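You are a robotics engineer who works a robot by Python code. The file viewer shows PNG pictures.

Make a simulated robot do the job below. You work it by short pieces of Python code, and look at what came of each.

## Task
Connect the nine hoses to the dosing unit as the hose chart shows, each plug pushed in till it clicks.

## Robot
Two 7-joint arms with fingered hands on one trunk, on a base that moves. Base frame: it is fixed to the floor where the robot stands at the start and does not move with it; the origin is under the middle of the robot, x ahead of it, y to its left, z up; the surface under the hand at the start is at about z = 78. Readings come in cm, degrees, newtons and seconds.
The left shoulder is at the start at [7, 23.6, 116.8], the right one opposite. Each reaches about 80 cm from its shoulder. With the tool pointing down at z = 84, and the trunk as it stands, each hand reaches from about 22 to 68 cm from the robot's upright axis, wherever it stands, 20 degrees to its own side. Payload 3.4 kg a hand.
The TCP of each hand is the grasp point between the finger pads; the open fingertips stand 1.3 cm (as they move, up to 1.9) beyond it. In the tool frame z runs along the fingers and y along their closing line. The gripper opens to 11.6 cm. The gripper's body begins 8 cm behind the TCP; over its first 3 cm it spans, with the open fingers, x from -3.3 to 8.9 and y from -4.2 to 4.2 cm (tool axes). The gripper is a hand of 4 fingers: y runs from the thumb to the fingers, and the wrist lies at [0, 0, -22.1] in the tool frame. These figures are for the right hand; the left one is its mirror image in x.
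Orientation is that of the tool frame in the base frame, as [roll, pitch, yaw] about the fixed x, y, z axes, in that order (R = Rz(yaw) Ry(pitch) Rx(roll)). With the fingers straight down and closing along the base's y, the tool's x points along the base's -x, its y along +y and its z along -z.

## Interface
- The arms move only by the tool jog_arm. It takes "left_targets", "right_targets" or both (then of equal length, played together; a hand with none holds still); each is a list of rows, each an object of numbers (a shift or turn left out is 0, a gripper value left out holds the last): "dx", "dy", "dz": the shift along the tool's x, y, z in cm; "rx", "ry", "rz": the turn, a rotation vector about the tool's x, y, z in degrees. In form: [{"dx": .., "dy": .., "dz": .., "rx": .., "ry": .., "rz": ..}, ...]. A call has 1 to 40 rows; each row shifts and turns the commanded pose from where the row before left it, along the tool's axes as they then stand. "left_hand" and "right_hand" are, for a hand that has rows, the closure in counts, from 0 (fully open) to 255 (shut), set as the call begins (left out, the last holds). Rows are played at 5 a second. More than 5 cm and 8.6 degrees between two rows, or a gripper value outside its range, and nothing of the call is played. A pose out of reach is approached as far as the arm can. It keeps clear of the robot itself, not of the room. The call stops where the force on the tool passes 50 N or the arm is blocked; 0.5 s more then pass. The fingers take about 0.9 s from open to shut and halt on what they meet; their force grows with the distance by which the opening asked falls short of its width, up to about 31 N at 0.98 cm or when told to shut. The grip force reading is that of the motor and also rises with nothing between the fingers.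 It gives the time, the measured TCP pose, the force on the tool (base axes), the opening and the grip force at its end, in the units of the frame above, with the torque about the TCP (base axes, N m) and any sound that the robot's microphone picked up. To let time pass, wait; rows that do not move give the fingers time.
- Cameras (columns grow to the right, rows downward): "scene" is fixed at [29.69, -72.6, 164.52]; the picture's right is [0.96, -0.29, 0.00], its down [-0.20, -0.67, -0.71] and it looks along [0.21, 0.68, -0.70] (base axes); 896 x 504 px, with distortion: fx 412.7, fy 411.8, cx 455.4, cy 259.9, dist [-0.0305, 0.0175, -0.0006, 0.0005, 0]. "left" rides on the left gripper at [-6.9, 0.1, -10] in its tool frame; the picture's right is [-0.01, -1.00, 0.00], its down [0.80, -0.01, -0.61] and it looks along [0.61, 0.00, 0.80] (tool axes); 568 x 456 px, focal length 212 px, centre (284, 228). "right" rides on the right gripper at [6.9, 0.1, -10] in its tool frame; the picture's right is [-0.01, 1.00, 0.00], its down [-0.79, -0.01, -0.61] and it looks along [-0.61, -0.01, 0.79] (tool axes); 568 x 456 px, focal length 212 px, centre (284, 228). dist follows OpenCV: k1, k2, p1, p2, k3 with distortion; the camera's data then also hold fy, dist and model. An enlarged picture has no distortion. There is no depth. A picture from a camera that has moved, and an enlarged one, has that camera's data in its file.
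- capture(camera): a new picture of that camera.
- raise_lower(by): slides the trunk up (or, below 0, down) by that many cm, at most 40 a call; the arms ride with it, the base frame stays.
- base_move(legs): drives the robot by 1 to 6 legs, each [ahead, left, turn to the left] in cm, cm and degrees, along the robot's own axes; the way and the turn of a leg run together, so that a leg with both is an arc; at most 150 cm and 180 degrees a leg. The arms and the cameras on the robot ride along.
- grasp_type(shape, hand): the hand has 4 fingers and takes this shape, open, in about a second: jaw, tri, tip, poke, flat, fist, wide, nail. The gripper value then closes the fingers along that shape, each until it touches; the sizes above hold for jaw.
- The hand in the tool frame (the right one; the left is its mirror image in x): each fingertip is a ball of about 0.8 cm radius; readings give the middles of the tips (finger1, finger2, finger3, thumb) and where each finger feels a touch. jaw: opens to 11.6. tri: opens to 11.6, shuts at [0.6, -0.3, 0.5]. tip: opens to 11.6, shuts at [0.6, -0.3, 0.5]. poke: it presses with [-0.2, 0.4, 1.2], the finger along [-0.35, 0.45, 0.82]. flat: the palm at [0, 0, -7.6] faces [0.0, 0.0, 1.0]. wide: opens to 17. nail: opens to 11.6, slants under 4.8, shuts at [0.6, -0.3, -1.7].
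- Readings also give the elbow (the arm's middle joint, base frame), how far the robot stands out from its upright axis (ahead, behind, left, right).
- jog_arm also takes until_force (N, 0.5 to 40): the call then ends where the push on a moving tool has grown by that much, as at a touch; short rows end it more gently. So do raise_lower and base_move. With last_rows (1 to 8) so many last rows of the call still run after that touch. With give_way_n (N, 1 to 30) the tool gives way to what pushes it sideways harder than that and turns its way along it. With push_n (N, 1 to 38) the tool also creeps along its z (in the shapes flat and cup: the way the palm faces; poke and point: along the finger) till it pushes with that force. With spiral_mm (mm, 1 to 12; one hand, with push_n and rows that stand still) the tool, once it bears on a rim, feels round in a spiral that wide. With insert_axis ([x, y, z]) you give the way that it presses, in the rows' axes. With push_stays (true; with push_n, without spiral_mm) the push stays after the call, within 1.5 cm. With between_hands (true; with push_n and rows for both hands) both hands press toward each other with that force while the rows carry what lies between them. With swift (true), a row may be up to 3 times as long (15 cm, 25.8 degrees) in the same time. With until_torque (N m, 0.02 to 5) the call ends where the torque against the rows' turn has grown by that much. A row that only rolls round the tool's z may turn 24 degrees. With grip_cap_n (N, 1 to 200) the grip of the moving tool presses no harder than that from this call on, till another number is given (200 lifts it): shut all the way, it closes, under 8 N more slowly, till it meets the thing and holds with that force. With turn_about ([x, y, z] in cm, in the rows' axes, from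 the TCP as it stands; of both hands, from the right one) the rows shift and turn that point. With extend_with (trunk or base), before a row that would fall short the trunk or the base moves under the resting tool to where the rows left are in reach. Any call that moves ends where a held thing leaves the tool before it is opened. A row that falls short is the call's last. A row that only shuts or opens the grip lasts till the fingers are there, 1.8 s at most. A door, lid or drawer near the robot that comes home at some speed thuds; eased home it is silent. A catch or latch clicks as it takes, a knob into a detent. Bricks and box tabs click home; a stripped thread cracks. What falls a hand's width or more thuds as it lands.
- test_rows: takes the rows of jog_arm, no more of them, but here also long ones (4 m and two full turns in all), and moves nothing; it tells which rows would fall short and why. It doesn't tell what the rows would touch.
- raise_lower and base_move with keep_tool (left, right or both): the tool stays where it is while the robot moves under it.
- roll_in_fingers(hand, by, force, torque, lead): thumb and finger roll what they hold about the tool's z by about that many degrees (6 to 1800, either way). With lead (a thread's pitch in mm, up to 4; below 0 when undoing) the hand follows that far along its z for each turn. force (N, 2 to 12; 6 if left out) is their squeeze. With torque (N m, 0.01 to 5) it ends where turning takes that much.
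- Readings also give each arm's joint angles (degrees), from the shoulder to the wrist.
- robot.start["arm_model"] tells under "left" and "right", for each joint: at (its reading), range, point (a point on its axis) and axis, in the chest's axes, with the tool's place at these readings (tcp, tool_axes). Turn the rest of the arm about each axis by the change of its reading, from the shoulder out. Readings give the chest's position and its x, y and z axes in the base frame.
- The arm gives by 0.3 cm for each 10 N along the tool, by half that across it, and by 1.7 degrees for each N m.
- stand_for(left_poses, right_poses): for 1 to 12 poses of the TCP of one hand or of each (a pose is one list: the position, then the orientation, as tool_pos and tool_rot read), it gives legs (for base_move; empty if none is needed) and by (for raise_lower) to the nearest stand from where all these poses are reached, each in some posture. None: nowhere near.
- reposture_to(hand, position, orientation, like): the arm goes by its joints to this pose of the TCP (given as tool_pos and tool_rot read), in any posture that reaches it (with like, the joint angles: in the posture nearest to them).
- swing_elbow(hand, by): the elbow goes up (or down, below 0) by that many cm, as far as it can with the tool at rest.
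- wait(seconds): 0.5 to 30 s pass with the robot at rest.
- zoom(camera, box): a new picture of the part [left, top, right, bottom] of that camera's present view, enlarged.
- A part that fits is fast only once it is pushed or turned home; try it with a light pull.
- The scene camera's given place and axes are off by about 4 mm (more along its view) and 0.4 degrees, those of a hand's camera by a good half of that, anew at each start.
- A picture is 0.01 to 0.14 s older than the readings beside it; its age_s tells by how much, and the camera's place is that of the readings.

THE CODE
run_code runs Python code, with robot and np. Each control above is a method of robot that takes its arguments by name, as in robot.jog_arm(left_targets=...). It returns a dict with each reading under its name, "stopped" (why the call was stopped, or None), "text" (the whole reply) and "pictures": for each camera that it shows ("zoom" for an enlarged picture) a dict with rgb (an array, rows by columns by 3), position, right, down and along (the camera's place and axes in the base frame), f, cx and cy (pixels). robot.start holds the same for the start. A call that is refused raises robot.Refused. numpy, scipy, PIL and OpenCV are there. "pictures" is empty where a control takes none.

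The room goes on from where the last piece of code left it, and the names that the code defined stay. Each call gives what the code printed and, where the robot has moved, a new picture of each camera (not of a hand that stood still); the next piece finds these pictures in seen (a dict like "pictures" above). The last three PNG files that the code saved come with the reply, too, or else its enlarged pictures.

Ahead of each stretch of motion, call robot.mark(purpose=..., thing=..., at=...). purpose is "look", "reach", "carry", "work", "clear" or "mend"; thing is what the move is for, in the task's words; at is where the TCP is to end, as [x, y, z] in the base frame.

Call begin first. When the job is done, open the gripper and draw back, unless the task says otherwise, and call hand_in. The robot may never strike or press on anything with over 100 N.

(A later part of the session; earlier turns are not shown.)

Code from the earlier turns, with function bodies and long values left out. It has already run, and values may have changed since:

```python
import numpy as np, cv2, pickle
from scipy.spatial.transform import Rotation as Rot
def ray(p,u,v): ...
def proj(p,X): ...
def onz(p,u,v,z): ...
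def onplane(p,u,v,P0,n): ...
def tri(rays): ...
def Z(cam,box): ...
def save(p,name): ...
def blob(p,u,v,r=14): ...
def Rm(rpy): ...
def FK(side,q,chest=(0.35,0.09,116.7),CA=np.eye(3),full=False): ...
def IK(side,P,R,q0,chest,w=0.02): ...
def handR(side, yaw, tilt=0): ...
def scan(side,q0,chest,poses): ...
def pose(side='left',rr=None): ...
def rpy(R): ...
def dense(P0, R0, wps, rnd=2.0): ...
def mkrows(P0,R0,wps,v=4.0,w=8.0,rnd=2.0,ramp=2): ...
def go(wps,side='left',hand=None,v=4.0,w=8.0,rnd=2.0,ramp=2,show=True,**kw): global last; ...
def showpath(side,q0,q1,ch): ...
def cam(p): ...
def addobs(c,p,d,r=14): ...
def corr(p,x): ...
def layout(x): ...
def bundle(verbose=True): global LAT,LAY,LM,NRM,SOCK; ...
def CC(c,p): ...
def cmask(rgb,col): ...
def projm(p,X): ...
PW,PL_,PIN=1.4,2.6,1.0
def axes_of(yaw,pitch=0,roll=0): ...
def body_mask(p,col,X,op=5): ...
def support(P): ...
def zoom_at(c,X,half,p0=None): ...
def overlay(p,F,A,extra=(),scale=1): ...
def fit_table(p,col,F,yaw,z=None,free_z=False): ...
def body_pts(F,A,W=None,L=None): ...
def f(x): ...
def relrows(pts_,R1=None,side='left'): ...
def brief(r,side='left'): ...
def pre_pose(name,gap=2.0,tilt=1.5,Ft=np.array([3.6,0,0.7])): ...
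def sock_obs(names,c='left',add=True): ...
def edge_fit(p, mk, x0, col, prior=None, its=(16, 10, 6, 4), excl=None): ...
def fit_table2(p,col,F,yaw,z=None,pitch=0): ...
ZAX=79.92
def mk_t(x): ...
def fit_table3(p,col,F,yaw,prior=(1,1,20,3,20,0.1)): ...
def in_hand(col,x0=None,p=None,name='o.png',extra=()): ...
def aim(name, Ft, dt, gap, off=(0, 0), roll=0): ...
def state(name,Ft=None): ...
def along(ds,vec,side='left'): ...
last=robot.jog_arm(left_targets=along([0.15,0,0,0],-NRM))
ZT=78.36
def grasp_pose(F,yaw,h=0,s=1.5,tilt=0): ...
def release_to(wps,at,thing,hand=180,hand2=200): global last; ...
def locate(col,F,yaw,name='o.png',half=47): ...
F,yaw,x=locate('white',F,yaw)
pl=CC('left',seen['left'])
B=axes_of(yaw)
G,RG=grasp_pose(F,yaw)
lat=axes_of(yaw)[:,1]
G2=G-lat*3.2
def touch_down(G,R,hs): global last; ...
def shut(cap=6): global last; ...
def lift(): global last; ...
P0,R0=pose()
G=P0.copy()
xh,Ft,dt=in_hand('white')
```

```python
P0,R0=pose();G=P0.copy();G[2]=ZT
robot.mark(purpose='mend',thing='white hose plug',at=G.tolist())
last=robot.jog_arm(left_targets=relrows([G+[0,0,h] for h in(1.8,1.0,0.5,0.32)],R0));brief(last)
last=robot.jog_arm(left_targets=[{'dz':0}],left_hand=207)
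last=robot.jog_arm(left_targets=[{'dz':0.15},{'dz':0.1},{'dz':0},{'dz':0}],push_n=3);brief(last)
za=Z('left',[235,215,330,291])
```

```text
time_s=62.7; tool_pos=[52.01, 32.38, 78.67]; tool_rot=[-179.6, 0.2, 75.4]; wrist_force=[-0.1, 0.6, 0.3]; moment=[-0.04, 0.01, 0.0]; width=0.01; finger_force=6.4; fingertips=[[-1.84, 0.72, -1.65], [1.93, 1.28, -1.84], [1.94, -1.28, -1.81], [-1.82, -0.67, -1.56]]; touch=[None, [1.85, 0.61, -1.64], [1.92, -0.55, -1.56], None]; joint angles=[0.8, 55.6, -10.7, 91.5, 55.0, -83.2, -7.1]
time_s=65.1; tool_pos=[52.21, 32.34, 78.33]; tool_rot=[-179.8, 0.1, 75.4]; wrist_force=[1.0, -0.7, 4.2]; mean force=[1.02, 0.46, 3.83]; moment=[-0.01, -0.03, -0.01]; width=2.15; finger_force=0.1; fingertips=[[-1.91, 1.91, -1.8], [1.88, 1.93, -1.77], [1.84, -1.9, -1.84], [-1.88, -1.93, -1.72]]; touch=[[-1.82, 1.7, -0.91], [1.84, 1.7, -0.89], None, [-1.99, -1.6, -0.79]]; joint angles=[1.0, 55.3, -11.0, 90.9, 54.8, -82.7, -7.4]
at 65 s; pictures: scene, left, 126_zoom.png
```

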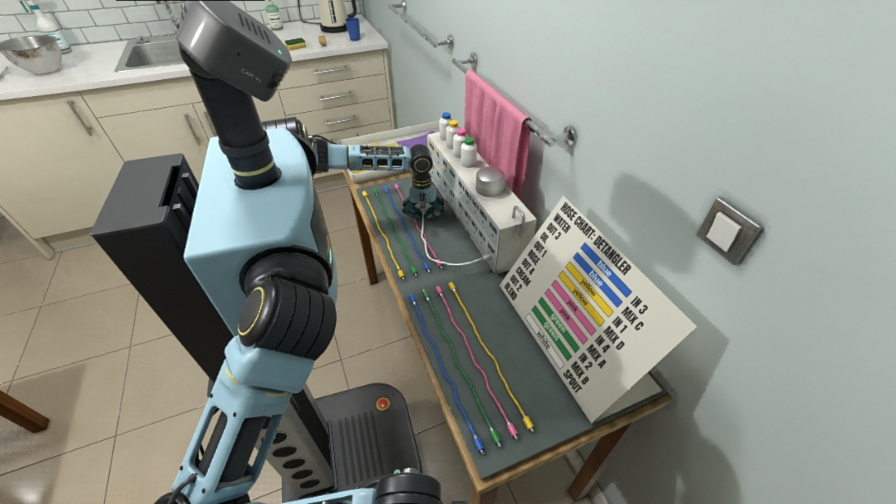

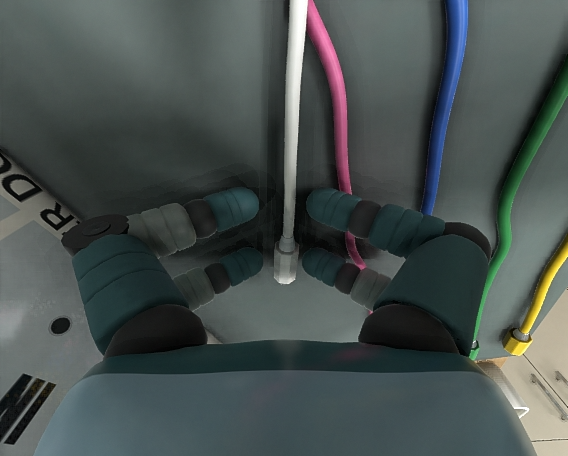

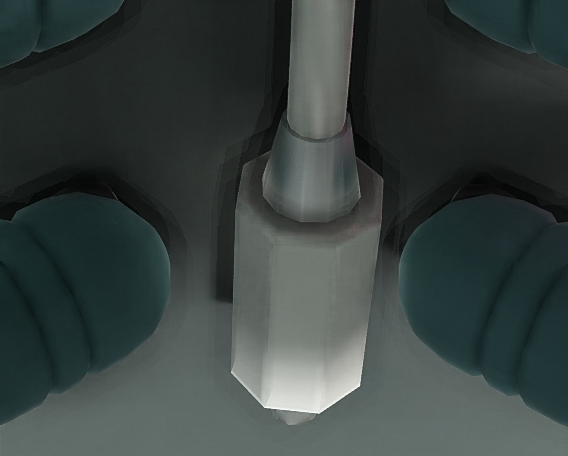

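```python
shut()
robot.mark(purpose='carry',thing='white hose plug to BLEND',at=aim('BLEND',Ft,dt,1)[0].tolist())
lift()
xh,Ft,dt=in_hand('white');print(Ft,dt)
```

```text
shut [52.16, 32.37, 78.33] 0.1 [[-1.88, 0.95, -1.72], [1.88, 1.39, -1.82], [1.87, -1.46, -1.71], [-1.9, -0.92, -1.78]] [[-1.92, 0.69, -0.9], [1.83, 0.78, -1.36], [1.72, -0.78, -1.46], [-1.88, -0.5, -0.78]]
time_s=67.0; tool_pos=[52.0, 32.41, 80.54]; tool_rot=[-179.7, 0.1, 75.4]; wrist_force=[0.5, 0.3, -0.3]; moment=[0.0, -0.01, -0.02]; width=0.34; finger_force=5.7; fingertips=[[-1.89, 0.94, -1.67], [1.94, 1.2, -1.81], [1.88, -1.3, -1.78], [-1.85, -0.91, -1.76]]; touch=[None, [1.77, 0.74, -1.55], [1.86, -0.7, -1.73], None]; joint angles=[0.2, 57.5, -8.9, 94.3, 56.7, -85.2, -6.0]
in hand s,lat,h,yaw,pitch,roll [  1.08  -0.01   1.55   0.48  -3.15 -15.39] err 0.07 41 zc 1.55
[ 2.98 -0.   -1.49] [ 1.   -0.01  0.05]
at 67 s; pictures: scene, left, o.png
```

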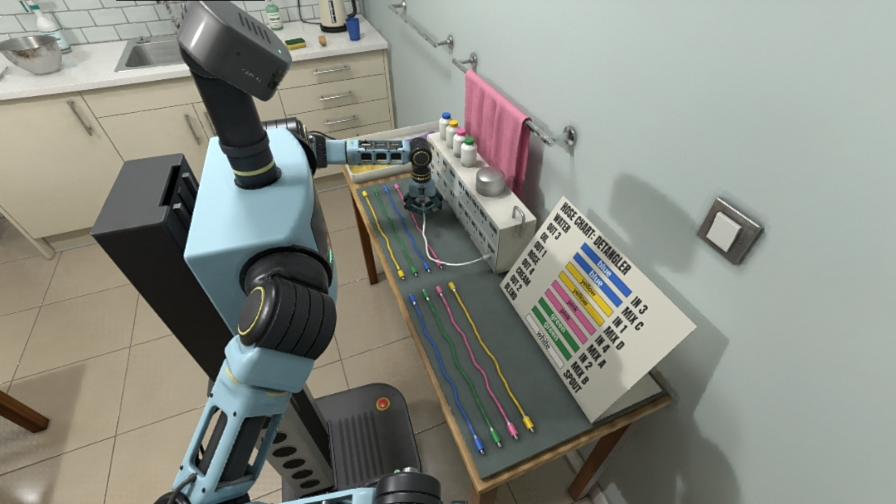

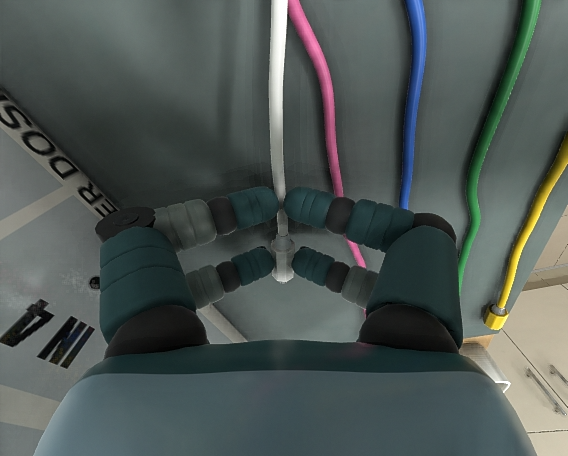

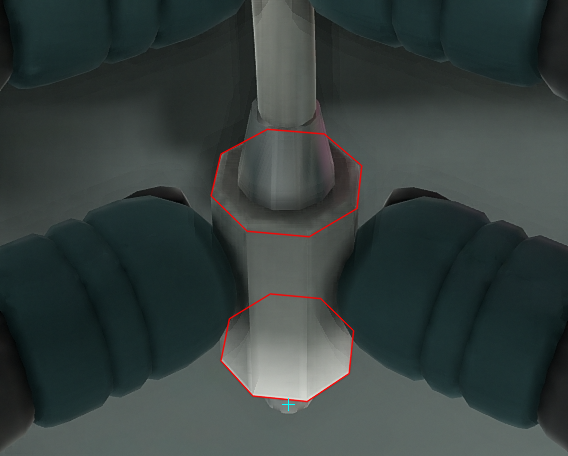

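```python
p=CC('left',za)
Gs=np.array([52.19,32.35,78.33]);n_=axes_of(75.4)[:,0]
F0=Gs+n_*3.3;x,e,n=edge_fit(p,mk_t,[F0[0],F0[1],72,0,25,0],'white',prior=(1,1,20,2,40,0.03),its=(25,14,8,5,4));print(x,e,n,'s',(mk_t(x)[0]-Gs)@n_-1.9)
save(overlay(p,*mk_t(x)),'a.png')
def in_hand(col,s0,x0=None,p=None,name='o.png',extra=(),ss=0.04):
    P,R=pose();B=R@np.diag([1,-1,-1.])
    p=CC('left',p or Z('left',[235,215,330,291]))
    def mk(x):
        A=B@axes_of(x[3],x[4],x[5]);g=P+B@np.array([1.9,x[1],x[2]])
        return g+A[:,0]*x[0],A
    h=cv2.cvtColor(p['rgb'],cv2.COLOR_RGB2HSV).astype(int)
    teal=cv2.dilate(cv2.morphologyEx(((h[...,0]>84)&(h[...,0]<101)&(h[...,1]>85)).astype(np.uint8),cv2.MORPH_OPEN,np.ones((7,7),np.uint8)),np.ones((15,15),np.uint8))
    H,W=teal.shape
    ex=lambda q: teal[int(np.clip(q[1],0,H-1)),int(np.clip(q[0],0,W-1))]>0 or (q[1]<200 and abs(q[0]-283)<52)
    best=None
    for pit in ([-10,-3,4] if x0 is None else [x0[4]]):
      for rol in ([0,22] if x0 is None else [x0[5]]):
        xi=np.array([s0,0,1.5,0,pit,rol]) if x0 is None else np.r_[s0,x0[1:]]
        try: x,e,n=edge_fit(p,mk,xi,col,prior=(ss,0.3,0.3,15,30,40),its=(22,14,8,5,4) if x0 is None else (12,8,5,4),excl=ex)
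        except Exception as er: continue
        if best is None or (e+0.1)/n<(best[1]+0.1)/best[2]: best=(x,e,n)
    x,e,n=best;F,A=mk(x)
    if name: save(overlay(p,F,A,extra),name)
    print('in hand s,lat,h,yaw,pitch,roll',x,'err',round(e,2),n)
    return x,R.T@(F-P),R.T@A[:,0]
xh,Ft,dt=in_hand('white',(mk_t(x)[0]-Gs)@n_-1.9,ss=0.01);print(Ft,dt)
```

```text
[52.73 35.43 73.11 -2.84 28.12 -0.08] 0.040831764321593175 98 s 1.2118886805275761
in hand s,lat,h,yaw,pitch,roll [ 1.21 -0.01  1.42  0.77 -1.16 29.93] err 0.05 30
[ 3.11 -0.01 -1.4 ] [ 1.   -0.01  0.02]
at 67 s; pictures: a.png, o.png
```

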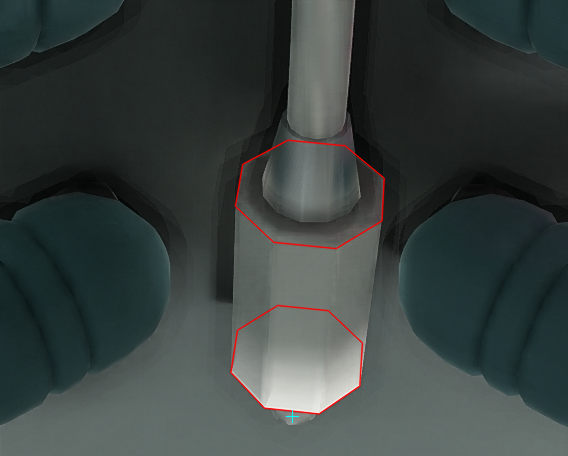

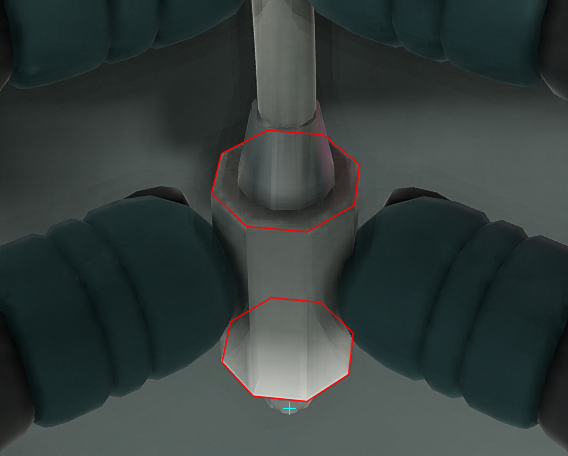

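```python
def aim(name,Ft,dt,gap,off=(0,0),roll=0,up=0):
    # tool pose with the pin tip `gap` before the socket; up: the pin may point up by so many degrees
    yv=np.array([0,1.,0]);yv=yv-dt*(yv@dt);yv/=np.linalg.norm(yv)
    Tm=np.c_[dt,yv,np.cross(dt,yv)]
    l=Rot.from_rotvec(NRM*np.radians(roll)).apply(-LAT)
    n=Rot.from_rotvec(l*np.radians(up)).apply(NRM)
    R=np.c_[n,l,np.cross(n,l)]@Tm.T
    return SOCK[name]+LAT*off[0]+np.array([0,0,off[1]])-NRM*gap-n*PIN*(1 if gap>0 else max(1+gap,0))-NRM*PIN*(0 if gap>0 else 1-max(1+gap,0))-R@Ft,R
Pp,Rp=aim('BLEND',Ft,dt,1.0,up=3);print(Pp,rpy(Rp))
P0,R0=pose()
robot.mark(purpose='carry',thing='white hose plug to BLEND',at=Pp.tolist())
go([(P0+[0,-1,7],handR('left',65)),((54,22,92),handR('left',25,2)),(Pp-NRM*2+[0,2,0.5],Rp),(Pp,Rp)],v=3.2,rnd=3,grip_cap_n=12)
brief(last)
xh2,Ft2,dt2=in_hand('white',xh[0],xh,ss=0.01,extra=[(SOCK['BLEND'],(0,255,0))]);print(Ft2,dt2)
```

```text
[59.38  3.54 89.65] [-179.95980519560734, -4.163145994488333, 4.690371644212234]
time_s=70.7; tool_pos=[59.59, 3.35, 89.7]; tool_rot=[-179.8, -4.1, 5.0]; wrist_force=[0.4, 0.2, 0.1]; moment=[0.04, 0.02, -0.01]; width=0.24; finger_force=4.4; fingertips=[[-1.89, 0.94, -1.67], [1.94, 1.2, -1.81], [1.9, -1.22, -1.78], [-1.85, -0.91, -1.76]]; touch=[None, [1.74, 0.51, -1.6], [1.82, -0.56, -1.61], None]; joint angles=[41.1, 31.3, -47.1, 101.7, 47.8, -104.4, -37.2]
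time_s=70.7; tool_pos=[59.59, 3.35, 89.7]; tool_rot=[-179.8, -4.1, 5.0]; wrist_force=[0.4, 0.2, 0.1]; moment=[0.04, 0.02, -0.01]; width=0.24; finger_force=4.4; fingertips=[[-1.89, 0.94, -1.67], [1.94, 1.2, -1.81], [1.9, -1.22, -1.78], [-1.85, -0.91, -1.76]]; touch=[None, [1.74, 0.51, -1.6], [1.82, -0.56, -1.61], None]; joint angles=[41.1, 31.3, -47.1, 101.7, 47.8, -104.4, -37.2]
in hand s,lat,h,yaw,pitch,roll [ 1.21  0.03  1.23  0.25 -5.77 33.03] err 0.25 40
[ 3.11 -0.04 -1.11] [ 0.99 -0.    0.1 ]
at 71 s; pictures: scene, left, o.png
```

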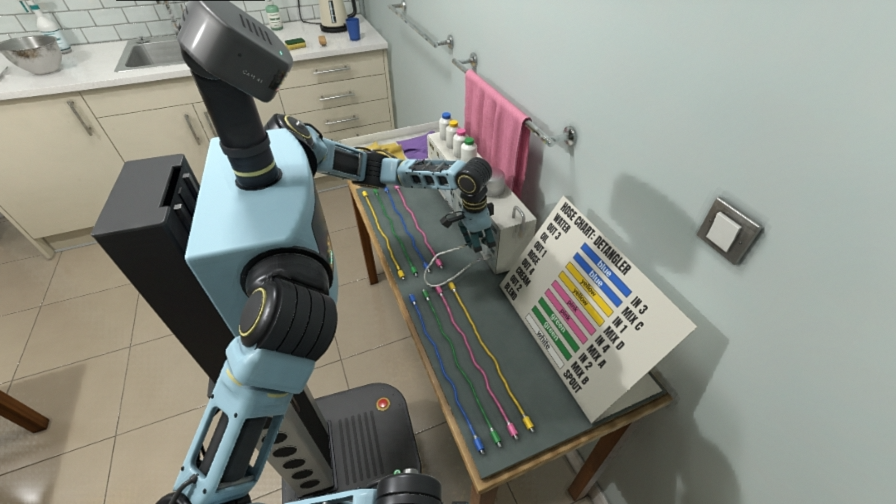

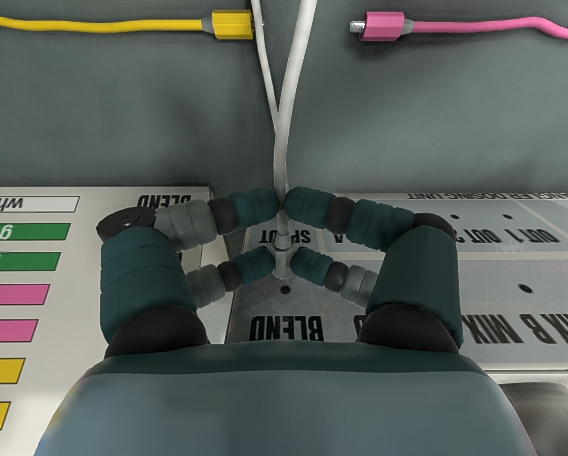

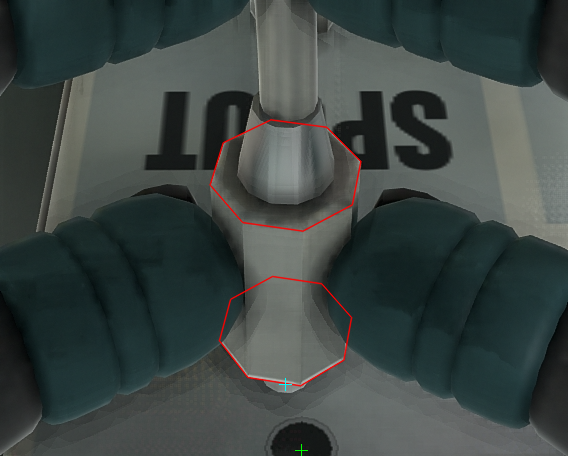

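```python
xh,Ft,dt=xh2,Ft2,dt2
robot.mark(purpose='work',thing='white hose plug into BLEND',at=aim('BLEND',Ft,dt,-1.0)[0].tolist())
gs=[0.7,0.45,0.25,0.08,-0.08,-0.22,-0.36,-0.5]
last=robot.jog_arm(left_targets=relrows([aim('BLEND',Ft,dt,g,off=(0.04,0),up=1)[0] for g in gs],aim('BLEND',Ft,dt,0,up=1)[1]),until_force=4);brief(last);state('BLEND')
xh2,Ft2,dt2=in_hand('white',xh[0],xh,ss=0.01,extra=[(SOCK['BLEND'],(0,255,0))]);print(Ft2,dt2)
```

```text
time_s=73.0; tool_pos=[60.97, 3.63, 89.99]; tool_rot=[-180.0, -7.1, 5.0]; wrist_force=[-2.2, -0.5, 1.4]; moment=[0.03, -0.05, -0.01]; width=0.0; finger_force=9.3; fingertips=[[-1.89, 0.94, -1.67], [1.92, 0.73, -1.95], [1.89, -0.61, -2.03], [-1.91, -0.67, -1.73]]; touch=[None, None, [1.54, -0.55, -1.59], None]; joint angles=[41.7, 31.6, -47.3, 101.2, 46.0, -102.3, -38.0]
  shoulder to face 0.46  lat -0.01  up 0.15   force n -2.2 l -0.3 z 1.4
in hand s,lat,h,yaw,pitch,roll [  1.21  -0.32   1.21 -16.6    5.33  28.6 ] err 0.67 8
[ 3.06  0.66 -1.32] [ 0.95  0.28 -0.09]
at 73 s; pictures: scene, left, o.png
```

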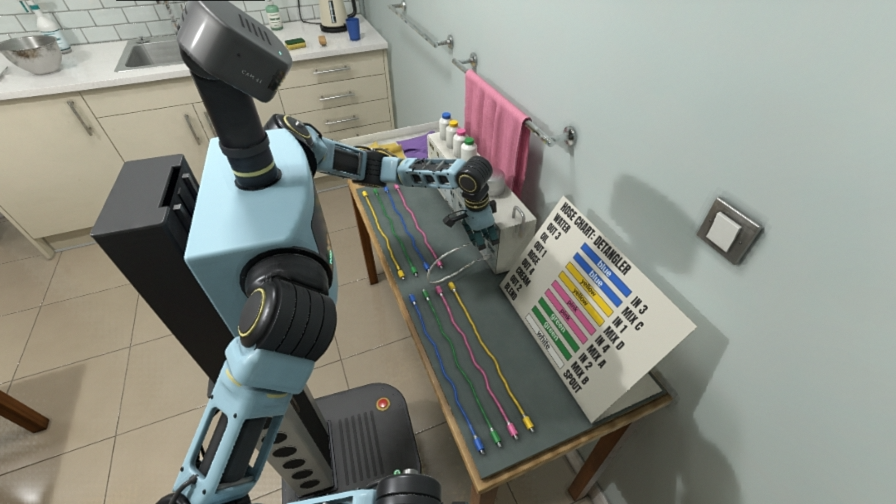

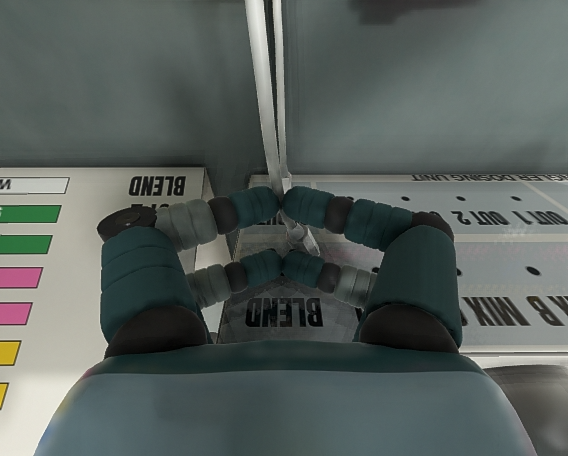

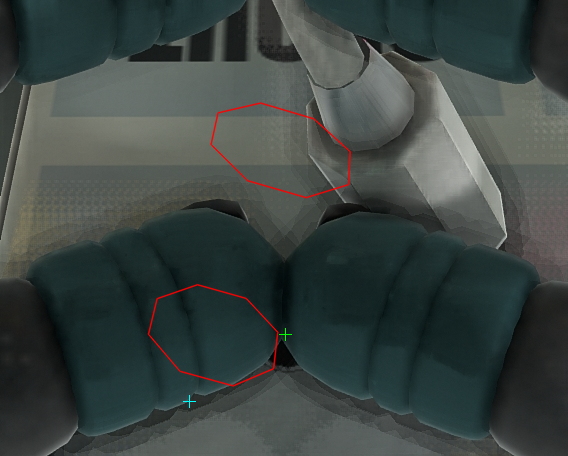

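```python
P0,R0=pose();T=np.array([55.3,19,80.3]);Rl=handR('left',12,0)
robot.mark(purpose='mend',thing='white hose plug',at=T.tolist())
go([(P0-NRM*3,R0),(T+[0,-2,5],Rl),(T+[0,0,1.2],Rl)],v=2.5,rnd=2)
zsc=zoom_at('scene',T,70);za=Z('left',[215,190,350,298])
```

```text
time_s=75.7; tool_pos=[55.2, 19.15, 81.42]; tool_rot=[-179.8, 0.3, 12.3]; wrist_force=[-0.3, 0.6, 0.7]; moment=[-0.01, 0.04, -0.01]; width=0.0; finger_force=5.6; fingertips=[[-1.91, 0.91, -1.62], [1.92, 0.73, -1.95], [1.92, -0.69, -1.88], [-1.82, -0.76, -1.67]]; joint angles=[22.6, 53.5, -37.7, 100.9, 55.4, -87.8, -47.0]
at 76 s; pictures: scene, left, 141_zoom.png, 142_zoom.png
```

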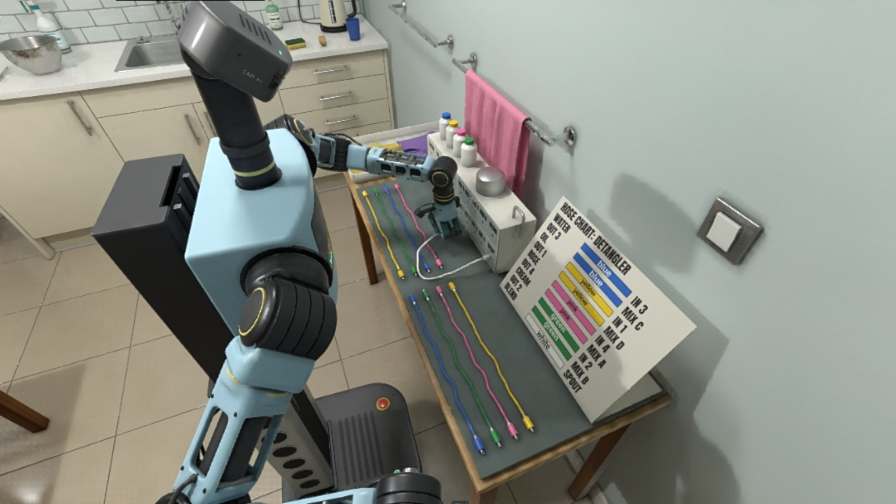

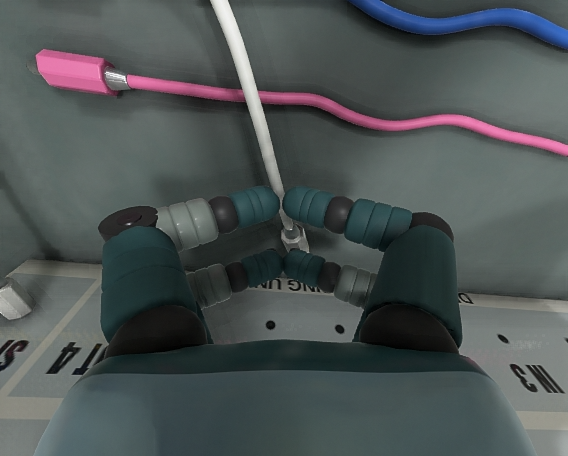

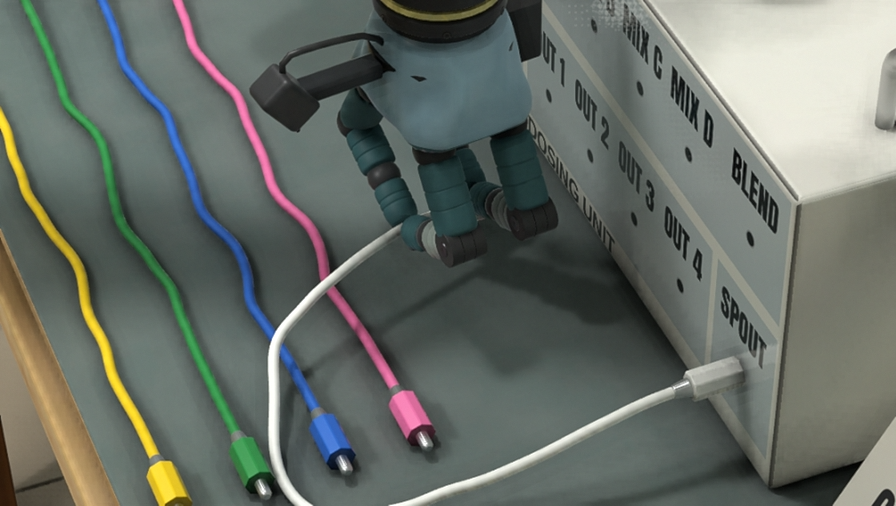

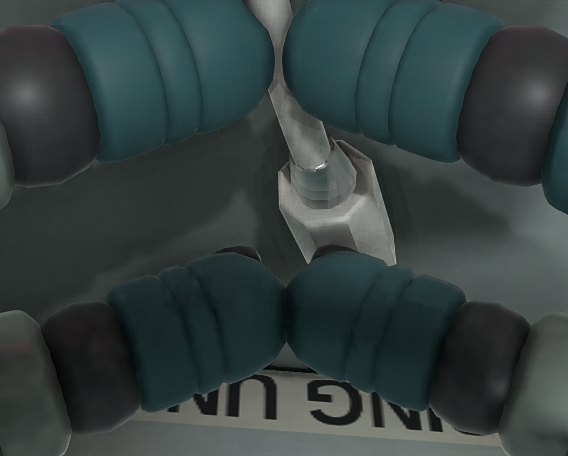

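```python
P0,R0=pose()
last=robot.jog_arm(left_targets=relrows([P0-[0,0,h] for h in(0.4,0.8,1.1,1.35)],R0),until_force=3);brief(last)
last=robot.jog_arm(left_targets=[{'dz':0}],left_hand=192);brief(last)
za=Z('left',[215,190,350,298])
```

```text
time_s=77.2; tool_pos=[55.1, 19.16, 80.02]; tool_rot=[-179.8, 0.2, 12.3]; wrist_force=[0.1, 0.4, 0.2]; moment=[0.02, -0.01, -0.01]; width=0.0; finger_force=5.5; fingertips=[[-1.91, 0.91, -1.62], [1.92, 0.73, -1.95], [1.91, -0.79, -2.09], [-1.82, -0.76, -1.67]]; joint angles=[22.0, 52.6, -38.5, 99.2, 54.3, -86.1, -47.6]
time_s=78.1; tool_pos=[55.09, 19.15, 80.02]; tool_rot=[-179.8, 0.2, 12.3]; wrist_force=[0.8, -0.1, 0.1]; mean force=[-0.08, -0.32, 0.07]; moment=[-0.01, 0.01, -0.01]; width=2.89; finger_force=0.0; fingertips=[[-1.85, 2.17, -1.74], [1.93, 2.24, -1.63], [1.87, -2.33, -1.7], [-1.96, -2.21, -1.75]]; joint angles=[22.0, 52.6, -38.5, 99.2, 54.3, -86.1, -47.6]
at 78 s; pictures: scene, left, 146_zoom.png
```

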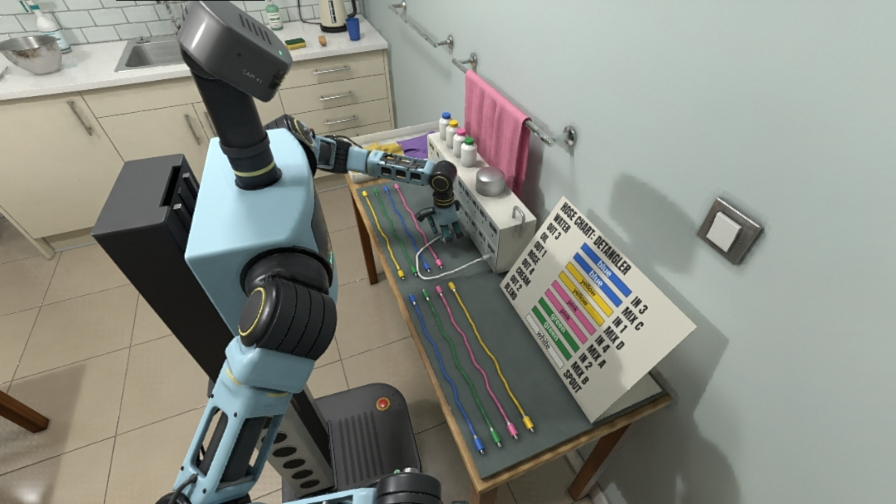

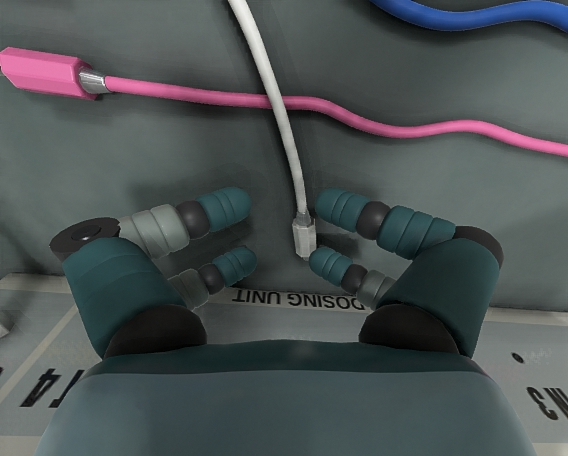

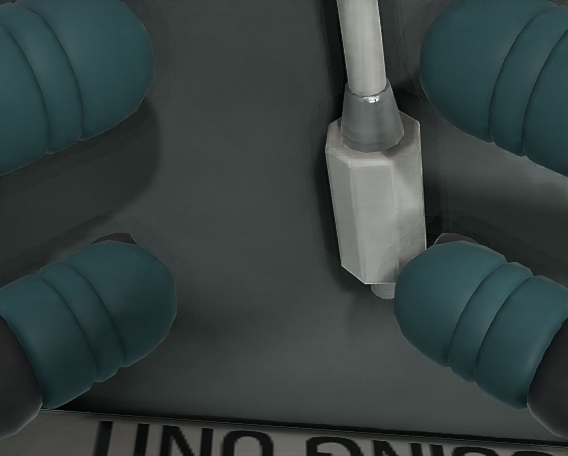

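```python
pl=CC('left',seen['left']);F0=onz(pl,306,251,ZAX);F,yaw,x=locate('white',F0,20,name='a.png')
def pick(F,yaw,col,s=1.6,cap=6,press=4.5,tilt=-1.2,hand=None,lift_=True):
    global last,S0
    G,R=grasp_pose(F,yaw,s=s,tilt=tilt);P0,R0=pose()
    G[2]=ZT+0.04*abs(tilt)
    wps=[(G+[0,0,min(1.3,P0[2]-G[2])],R),(G+[0,0,0.05],R)]
    kw={} if hand is None else {'hand':hand}
    go(wps,v=1.6,rnd=0.5,ramp=2,show=False,**kw)
    if last['stopped']: brief(last);return False
    last=robot.jog_arm(left_targets=[{'dz':0}]*3,push_n=press)
    print('down',last['left_tool_pos'],last['left_tool_rot'],last['left_wrist_force'],last.get('left_touch'))
    return True
def grip(col,F,yaw,cap=6,press=4.5):
    global last,S0
    P0,R0=pose()
    p=CC('left',Z('left',[235,215,330,291]))
    x,e,n=edge_fit(p,mk_t,[F[0],F[1],yaw,XL[3],XL[4],XL[5]],col,prior=(0.3,0.3,10,3,20,0.03),its=(20,12,8,5,4))
    save(overlay(p,*mk_t(x)),'a.png')
    S0=(mk_t(x)[0]-P0)@R0[:,0]-1.9;print('on mat',x,round(e,2),'s',round(S0,2),'lat',round((mk_t(x)[0]-P0)@R0[:,1],2))
    last=robot.jog_arm(left_targets=[{'dz':0}]*6,left_hand=255,grip_cap_n=cap,push_n=press)
    print('shut',last['left_tool_pos'],last['left_finger_force'],last['left_fingertips'],last.get('left_touch'))
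XL=x
robot.mark(purpose='mend',thing='white hose plug',at=grasp_pose(F,yaw)[0].tolist())
if pick(F,yaw,'white',hand=203):
    grip('white',F,yaw)
    xh,Ft,dt=in_hand('white',S0,ss=0.01)
```

```text
plug x,y,yaw,pitch,roll,dz [ 57.58  21.31  20.52  -2.64 -13.68   0.  ] err 0.04 76
down [54.39, 20.17, 78.37] [179.8, 0.8, 20.3] [1.5, -0.4, 4.1] [None, [2.26, 1.77, -0.8], [2.38, -1.82, -0.94], [-1.37, -1.74, -0.81]]
on mat [ 57.48  21.23  20.51  -3.91 -15.08  -0.03] 0.03 s 1.34 lat 0.08
shut [54.34, 20.13, 78.22] 6.3 [[-1.93, 0.89, -1.65], [1.85, 1.16, -1.75], [1.92, -1.24, -1.74], [-1.92, -0.75, -1.67]] [None, [1.89, 0.58, -1.67], [1.93, -0.7, -1.69], [-1.31, -0.53, -0.88]]
in hand s,lat,h,yaw,pitch,roll [  1.34   0.08   1.83   0.21  -1.22 -16.65] err 0.04 45
at 82 s; pictures: scene, left, a.png, o.png
```

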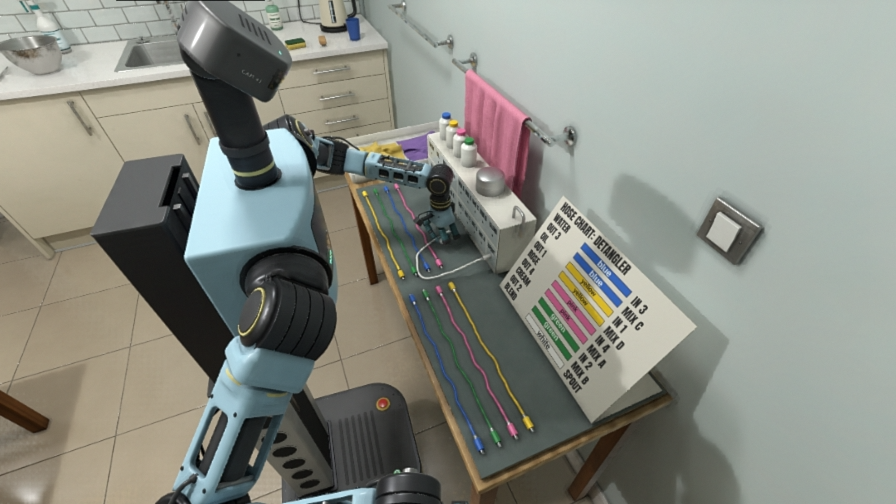

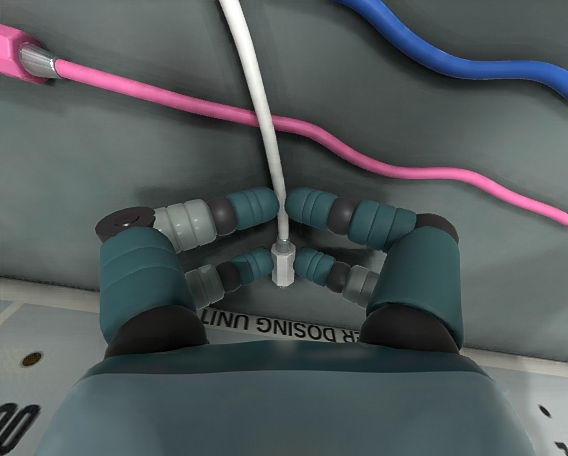

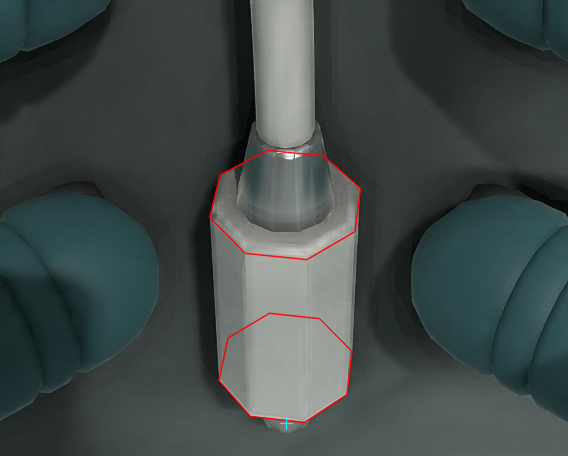

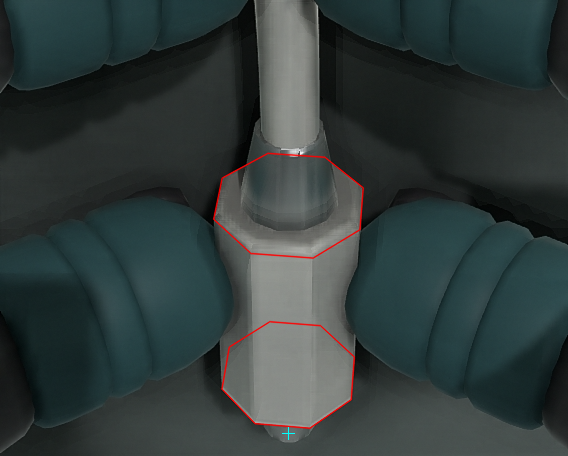

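```python
Pp,Rp=aim('BLEND',Ft,dt,1.0,up=3)
P0,R0=pose()
robot.mark(purpose='carry',thing='white hose plug to BLEND',at=Pp.tolist())
go([(P0+[0,0,5],R0),(Pp-NRM*2+[0,3,0],Rp),(Pp,Rp)],v=3.0,rnd=2.5)
xh,Ft,dt=in_hand('white',S0,xh,ss=0.01,extra=[(SOCK['BLEND'],(0,255,0))]);print(Ft,dt);state('BLEND')
```

```text
time_s=84.2; tool_pos=[59.48, 3.28, 89.15]; tool_rot=[179.9, -3.8, 5.4]; wrist_force=[0.9, 0.4, -0.1]; moment=[0.01, 0.01, -0.03]; width=0.45; finger_force=5.7; fingertips=[[-1.93, 0.89, -1.65], [1.85, 1.16, -1.75], [1.92, -1.24, -1.74], [-1.92, -0.75, -1.67]]; touch=[None, [1.91, 0.58, -1.84], [1.85, -0.77, -1.76], None]; joint angles=[40.9, 31.5, -47.7, 101.3, 48.0, -103.5, -36.8]
in hand s,lat,h,yaw,pitch,roll [  1.34   0.12   1.58   0.41  -3.16 -15.75] err 0.27 47
[ 3.24 -0.13 -1.51] [ 1.   -0.01  0.06]
  shoulder to face 1.79  lat -0.11  up -0.45   force n 0.9 l 0.3 z -0.1
at 84 s; pictures: scene, left, o.png
```

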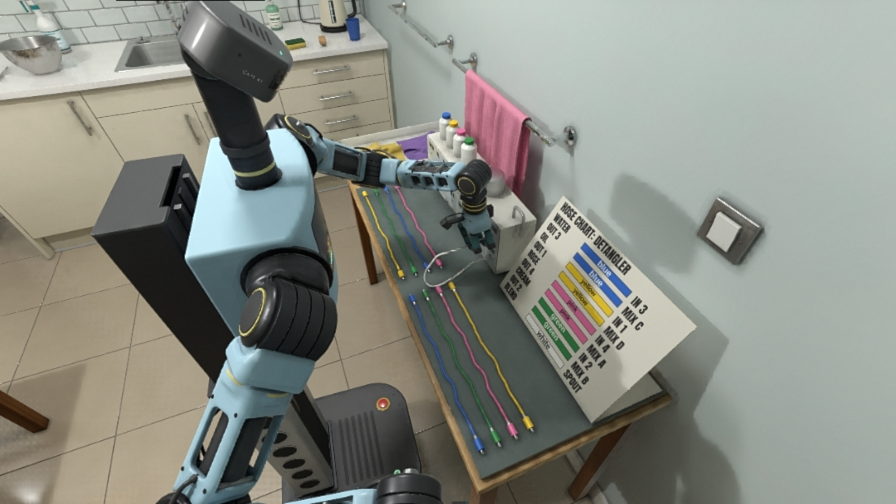

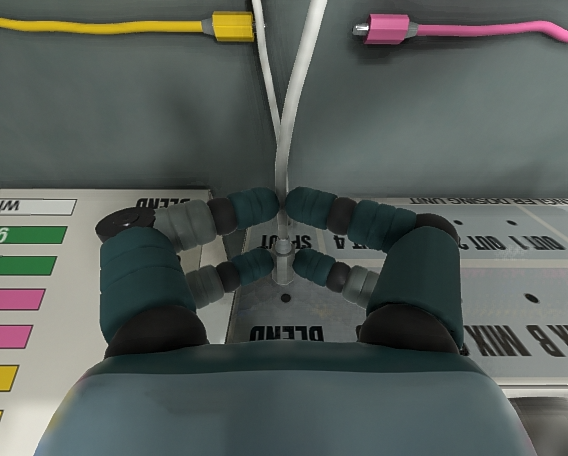

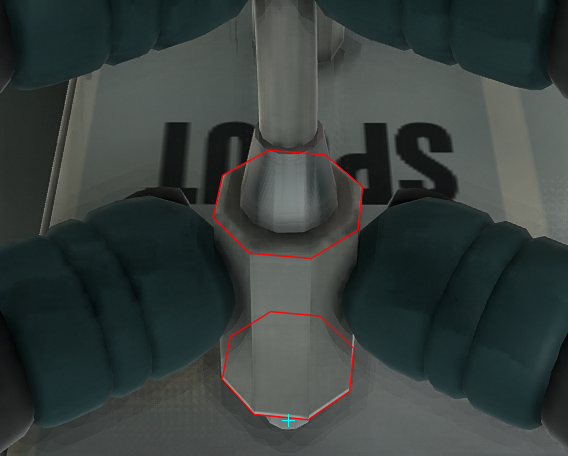

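```python
def mount(p,rr):
    P,R=pose('left',rr);return R.T@(p['position']-P),R.T@np.c_[p['right'],p['down'],p['along']]
ms=[mount(robot.start['pictures']['left'],robot.start),mount(seen['left'],last)]
print([m[0] for m in ms]);print(np.round(ms[0][1],4),np.round(ms[1][1],4))
MP=np.mean([m[0] for m in ms],0);MR=Rot.from_matrix([m[1] for m in ms]).mean().as_matrix()
def pose_of(p):
    R=Rot.from_matrix(np.c_[p['right'],p['down'],p['along']]).as_matrix()@MR.T
    return p['position']-R@MP,R
def in_hand(col,s0,x0=None,p=None,name='o.png',extra=(),ss=0.01):
    p=p or Z('left',[235,215,330,291]);P,R=pose_of(p);B=R@np.diag([1,-1,-1.]);p=CC('left',p)
    def mk(x):
        A=B@axes_of(x[3],x[4],x[5]);g=P+B@np.array([1.9,x[1],x[2]])
        return g+A[:,0]*x[0],A
    h=cv2.cvtColor(p['rgb'],cv2.COLOR_RGB2HSV).astype(int)
    teal=cv2.dilate(cv2.morphologyEx(((h[...,0]>84)&(h[...,0]<101)&(h[...,1]>85)).astype(np.uint8),cv2.MORPH_OPEN,np.ones((7,7),np.uint8)),np.ones((15,15),np.uint8))
    H,W=teal.shape
    ex=lambda q: teal[int(np.clip(q[1],0,H-1)),int(np.clip(q[0],0,W-1))]>0 or (q[1]<200 and abs(q[0]-283)<52)
    best=None
    for pit in ([-10,-3,4] if x0 is None else [x0[4]]):
      for rol in ([0,22] if x0 is None else [x0[5]]):
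        xi=np.array([s0,0,1.55,0,pit,rol]) if x0 is None else np.r_[s0,x0[1:]]
        try: x,e,n=edge_fit(p,mk,xi,col,prior=(ss,0.3,0.3,15,30,40),its=(22,14,8,5,4),excl=ex)
        except Exception as er: continue
        if best is None or (e+0.1)/n<(best[1]+0.1)/best[2]: best=(x,e,n)
    x,e,n=best;F,A=mk(x)
    if name: save(overlay(p,F,A,extra),name)
    print('in hand s,lat,h,yaw,pitch,roll',x,'err',round(e,2),n)
    return x,R.T@(F-P),R.T@A[:,0]
xh,Ft,dt=in_hand('white',S0,xh);print(Ft,dt,pose_of(seen['left'])[0]-pose()[0])
def enter(name,up=1.5,gs=(0.6,0.4,0.22,0.06,-0.08,-0.2,-0.32,-0.42),off=(0,0),uf=3):
    global last
    robot.mark(purpose='work',thing='hose plug into '+name,at=aim(name,Ft,dt,-1.0)[0].tolist())
    last=robot.jog_arm(left_targets=relrows([aim(name,Ft,dt,g,off=off,up=up)[0] for g in gs],aim(name,Ft,dt,0,up=up)[1]),until_force=uf);brief(last);return state(name)
enter('BLEND',up=2)
x2,Ft2,dt2=in_hand('white',S0,xh,extra=[(SOCK['BLEND'],(0,255,0))])
```

```text
[array([-6.92,  0.09, -9.94]), array([-7.  ,  0.04, -9.95])]
[[-0.01  0.8   0.61]
 [-1.   -0.01 -0.01]
 [ 0.   -0.61  0.8 ]] [[-0.01  0.79  0.61]
 [-1.   -0.01 -0.01]
 [-0.   -0.61  0.79]]
in hand s,lat,h,yaw,pitch,roll [  1.34   0.08   1.6    0.32  -4.09 -15.39] err 0.4 43
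[ 3.24 -0.09 -1.5 ] [ 1.   -0.01  0.07] [-0.04  0.03  0.01]
time_s=88.8; stopped=stopped in row 8 (left hand): the force on the tool changed by as much as was asked; the commanded pose now lies on the row's line, as far along as the tool got; tool_pos=[60.69, 3.62, 89.39]; tool_rot=[-179.7, -6.5, 5.4]; wrist_force=[-0.7, 0.1, -0.1]; moment=[-0.02, -0.01, 0.01]; width=0.44; finger_force=5.7; fingertips=[[-1.93, 0.89, -1.65], [1.85, 1.16, -1.75], [1.92, -1.24, -1.74], [-1.92, -0.75, -1.67]]; touch=[None, [1.86, 0.62, -1.69], [1.89, -0.71, -1.64], None]; joint angles=[41.5, 31.8, -47.9, 101.3, 46.4, -102.2, -37.2]
  shoulder to face 0.64  lat 0.07  up -0.08   force n -0.7 l 0.2 z -0.1
in hand s,lat,h,yaw,pitch,roll [  1.34   0.08   1.56   0.22  -3.84 -14.89] err 0.25 42
at 89 s; pictures: scene, left, o.png
```

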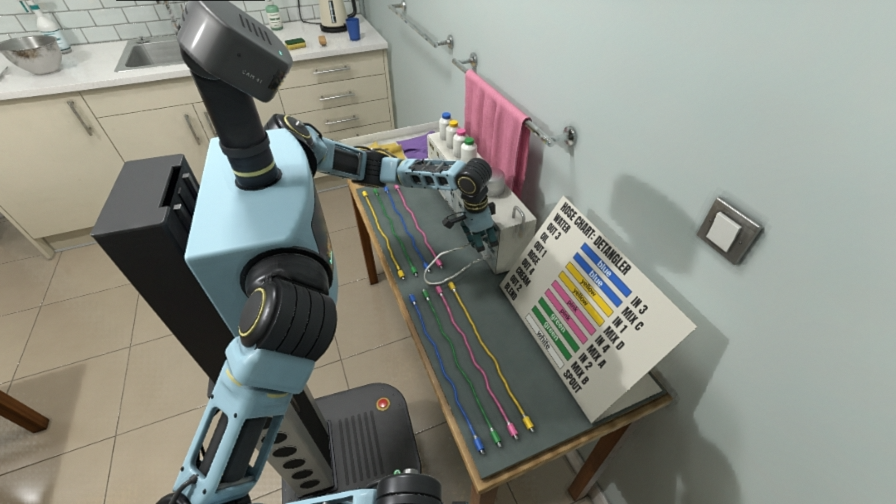

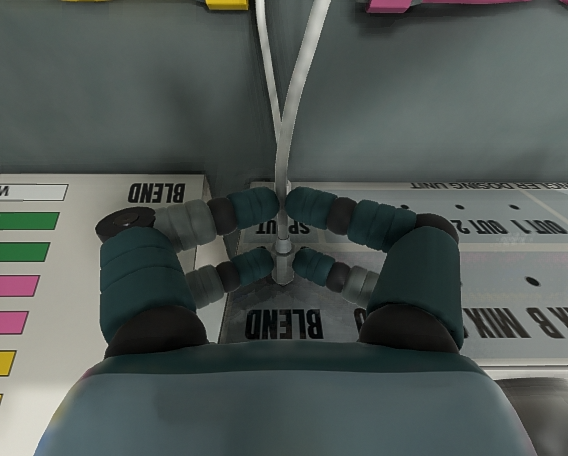

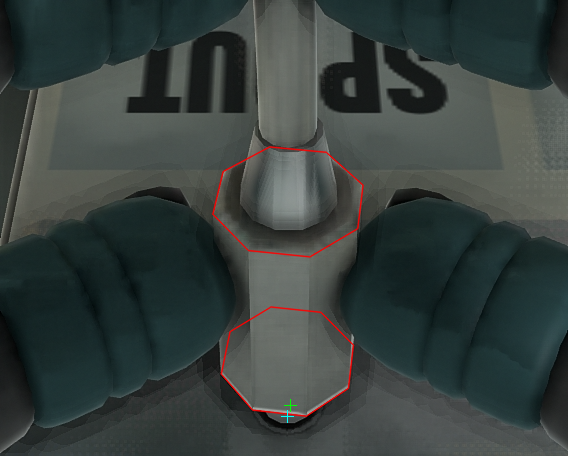

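```python
def press(name,depth=None,cap=14,down=0.05,uf=20):
    global last
    d=state(name);tot=(d+0.3) if depth is None else depth
    n=int(np.ceil(tot/0.15))
    rows=along([0]+[tot/n]*n,NRM-np.array([0,0,down/tot]))
    last=robot.jog_arm(left_targets=rows,until_force=uf,grip_cap_n=cap);brief(last);state(name)
    return 'heard' in last and last['heard']
def pull(name,want=3.5):
    global last
    f=np.array(last['left_wrist_force'])@NRM
    tot=0.06+(want-f)*0.04
    last=robot.jog_arm(left_targets=along([tot/3]*3+[0,0,0],-NRM))
    fm=np.array(last['left_mean force'])@NRM
    print('pull',round(tot,2),'cm ->',round(fm,1),'N',last.get('heard'),last['stopped']);d=state(name)
    return fm,d
h=press('BLEND')
x2,Ft2,dt2=in_hand('white',S0,xh,extra=[(SOCK['BLEND'],(0,255,0))])
if h: pull('BLEND')
```

```text
shoulder to face 0.64  lat 0.07  up -0.08   force n -0.7 l 0.2 z -0.1
time_s=90.8; tool_pos=[60.96, 3.54, 89.53]; tool_rot=[-179.8, -6.5, 5.2]; wrist_force=[-12.4, -0.8, 0.1]; moment=[0.02, -0.24, 0.03]; width=0.36; finger_force=14.0; fingertips=[[-1.87, 0.88, -1.78], [1.9, 1.06, -1.9], [1.91, -1.19, -1.94], [-1.92, -0.75, -1.67]]; touch=[None, [1.79, 0.64, -1.71], [1.89, -0.67, -1.75], None]; joint angles=[42.2, 31.2, -48.1, 99.6, 46.3, -101.7, -38.1]
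  shoulder to face 0.38  lat -0.04  up 0.06   force n -12.4 l 0.4 z 0.1
in hand s,lat,h,yaw,pitch,roll [  1.34   0.1    1.49   0.2   -3.62 -14.41] err 0.39 38
at 91 s; pictures: scene, left, o.png
```

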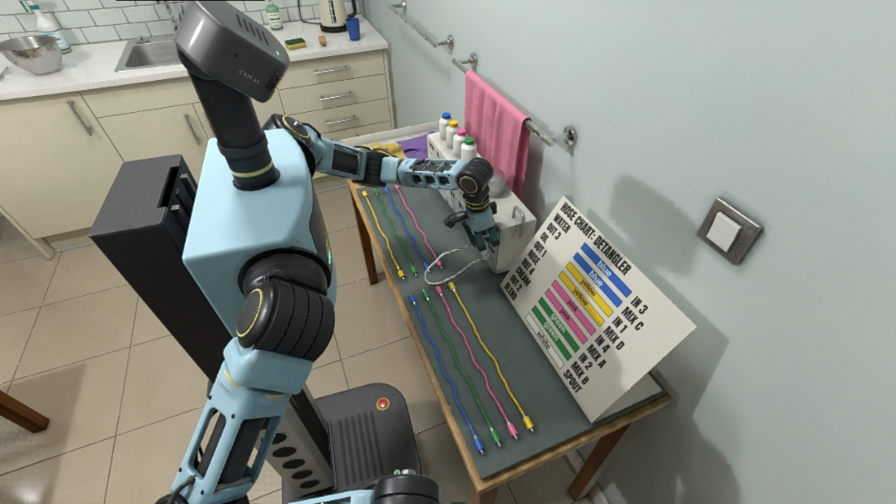

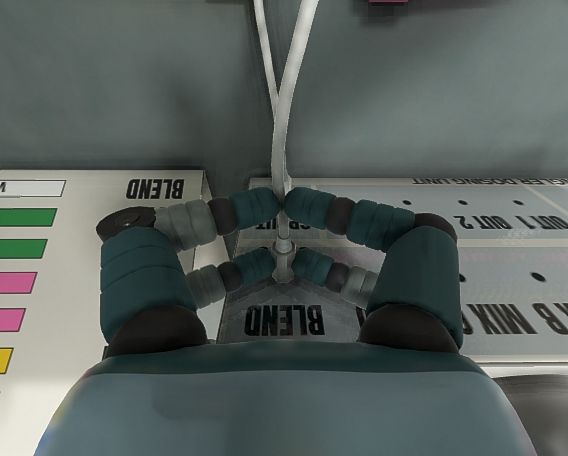

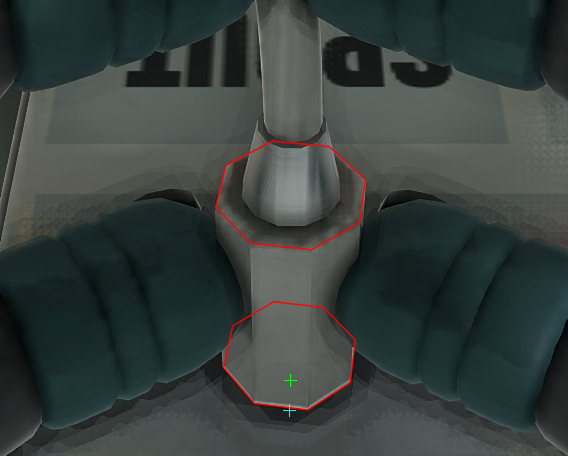

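```python
last=robot.jog_arm(left_targets=along([0.1,0.1,0.1],NRM-np.array([0,0,0.2])));brief(last);state('BLEND')
x2,Ft2,dt2=in_hand('white',S0,xh,extra=[(SOCK['BLEND'],(0,255,0))])
```

```text
time_s=91.7; tool_pos=[61.35, 3.67, 89.5]; tool_rot=[-179.8, -6.5, 5.2]; wrist_force=[-10.0, 0.4, 1.6]; moment=[0.01, -0.2, 0.02]; width=0.38; finger_force=14.4; fingertips=[[-1.87, 0.88, -1.78], [1.9, 1.06, -1.9], [1.91, -1.19, -1.94], [-1.92, -0.75, -1.67]]; touch=[None, [1.84, 0.63, -1.83], [1.88, -0.69, -1.76], None]; joint angles=[42.5, 30.9, -48.1, 98.7, 46.2, -101.4, -38.5]
  * heard snap
  shoulder to face -0.02  lat 0.05  up 0.03   force n -9.9 l 1.3 z 1.6
in hand s,lat,h,yaw,pitch,roll [  1.34   0.11   1.52   0.47  -2.8  -14.29] err 0.44 39
at 92 s; pictures: scene, left, o.png
```

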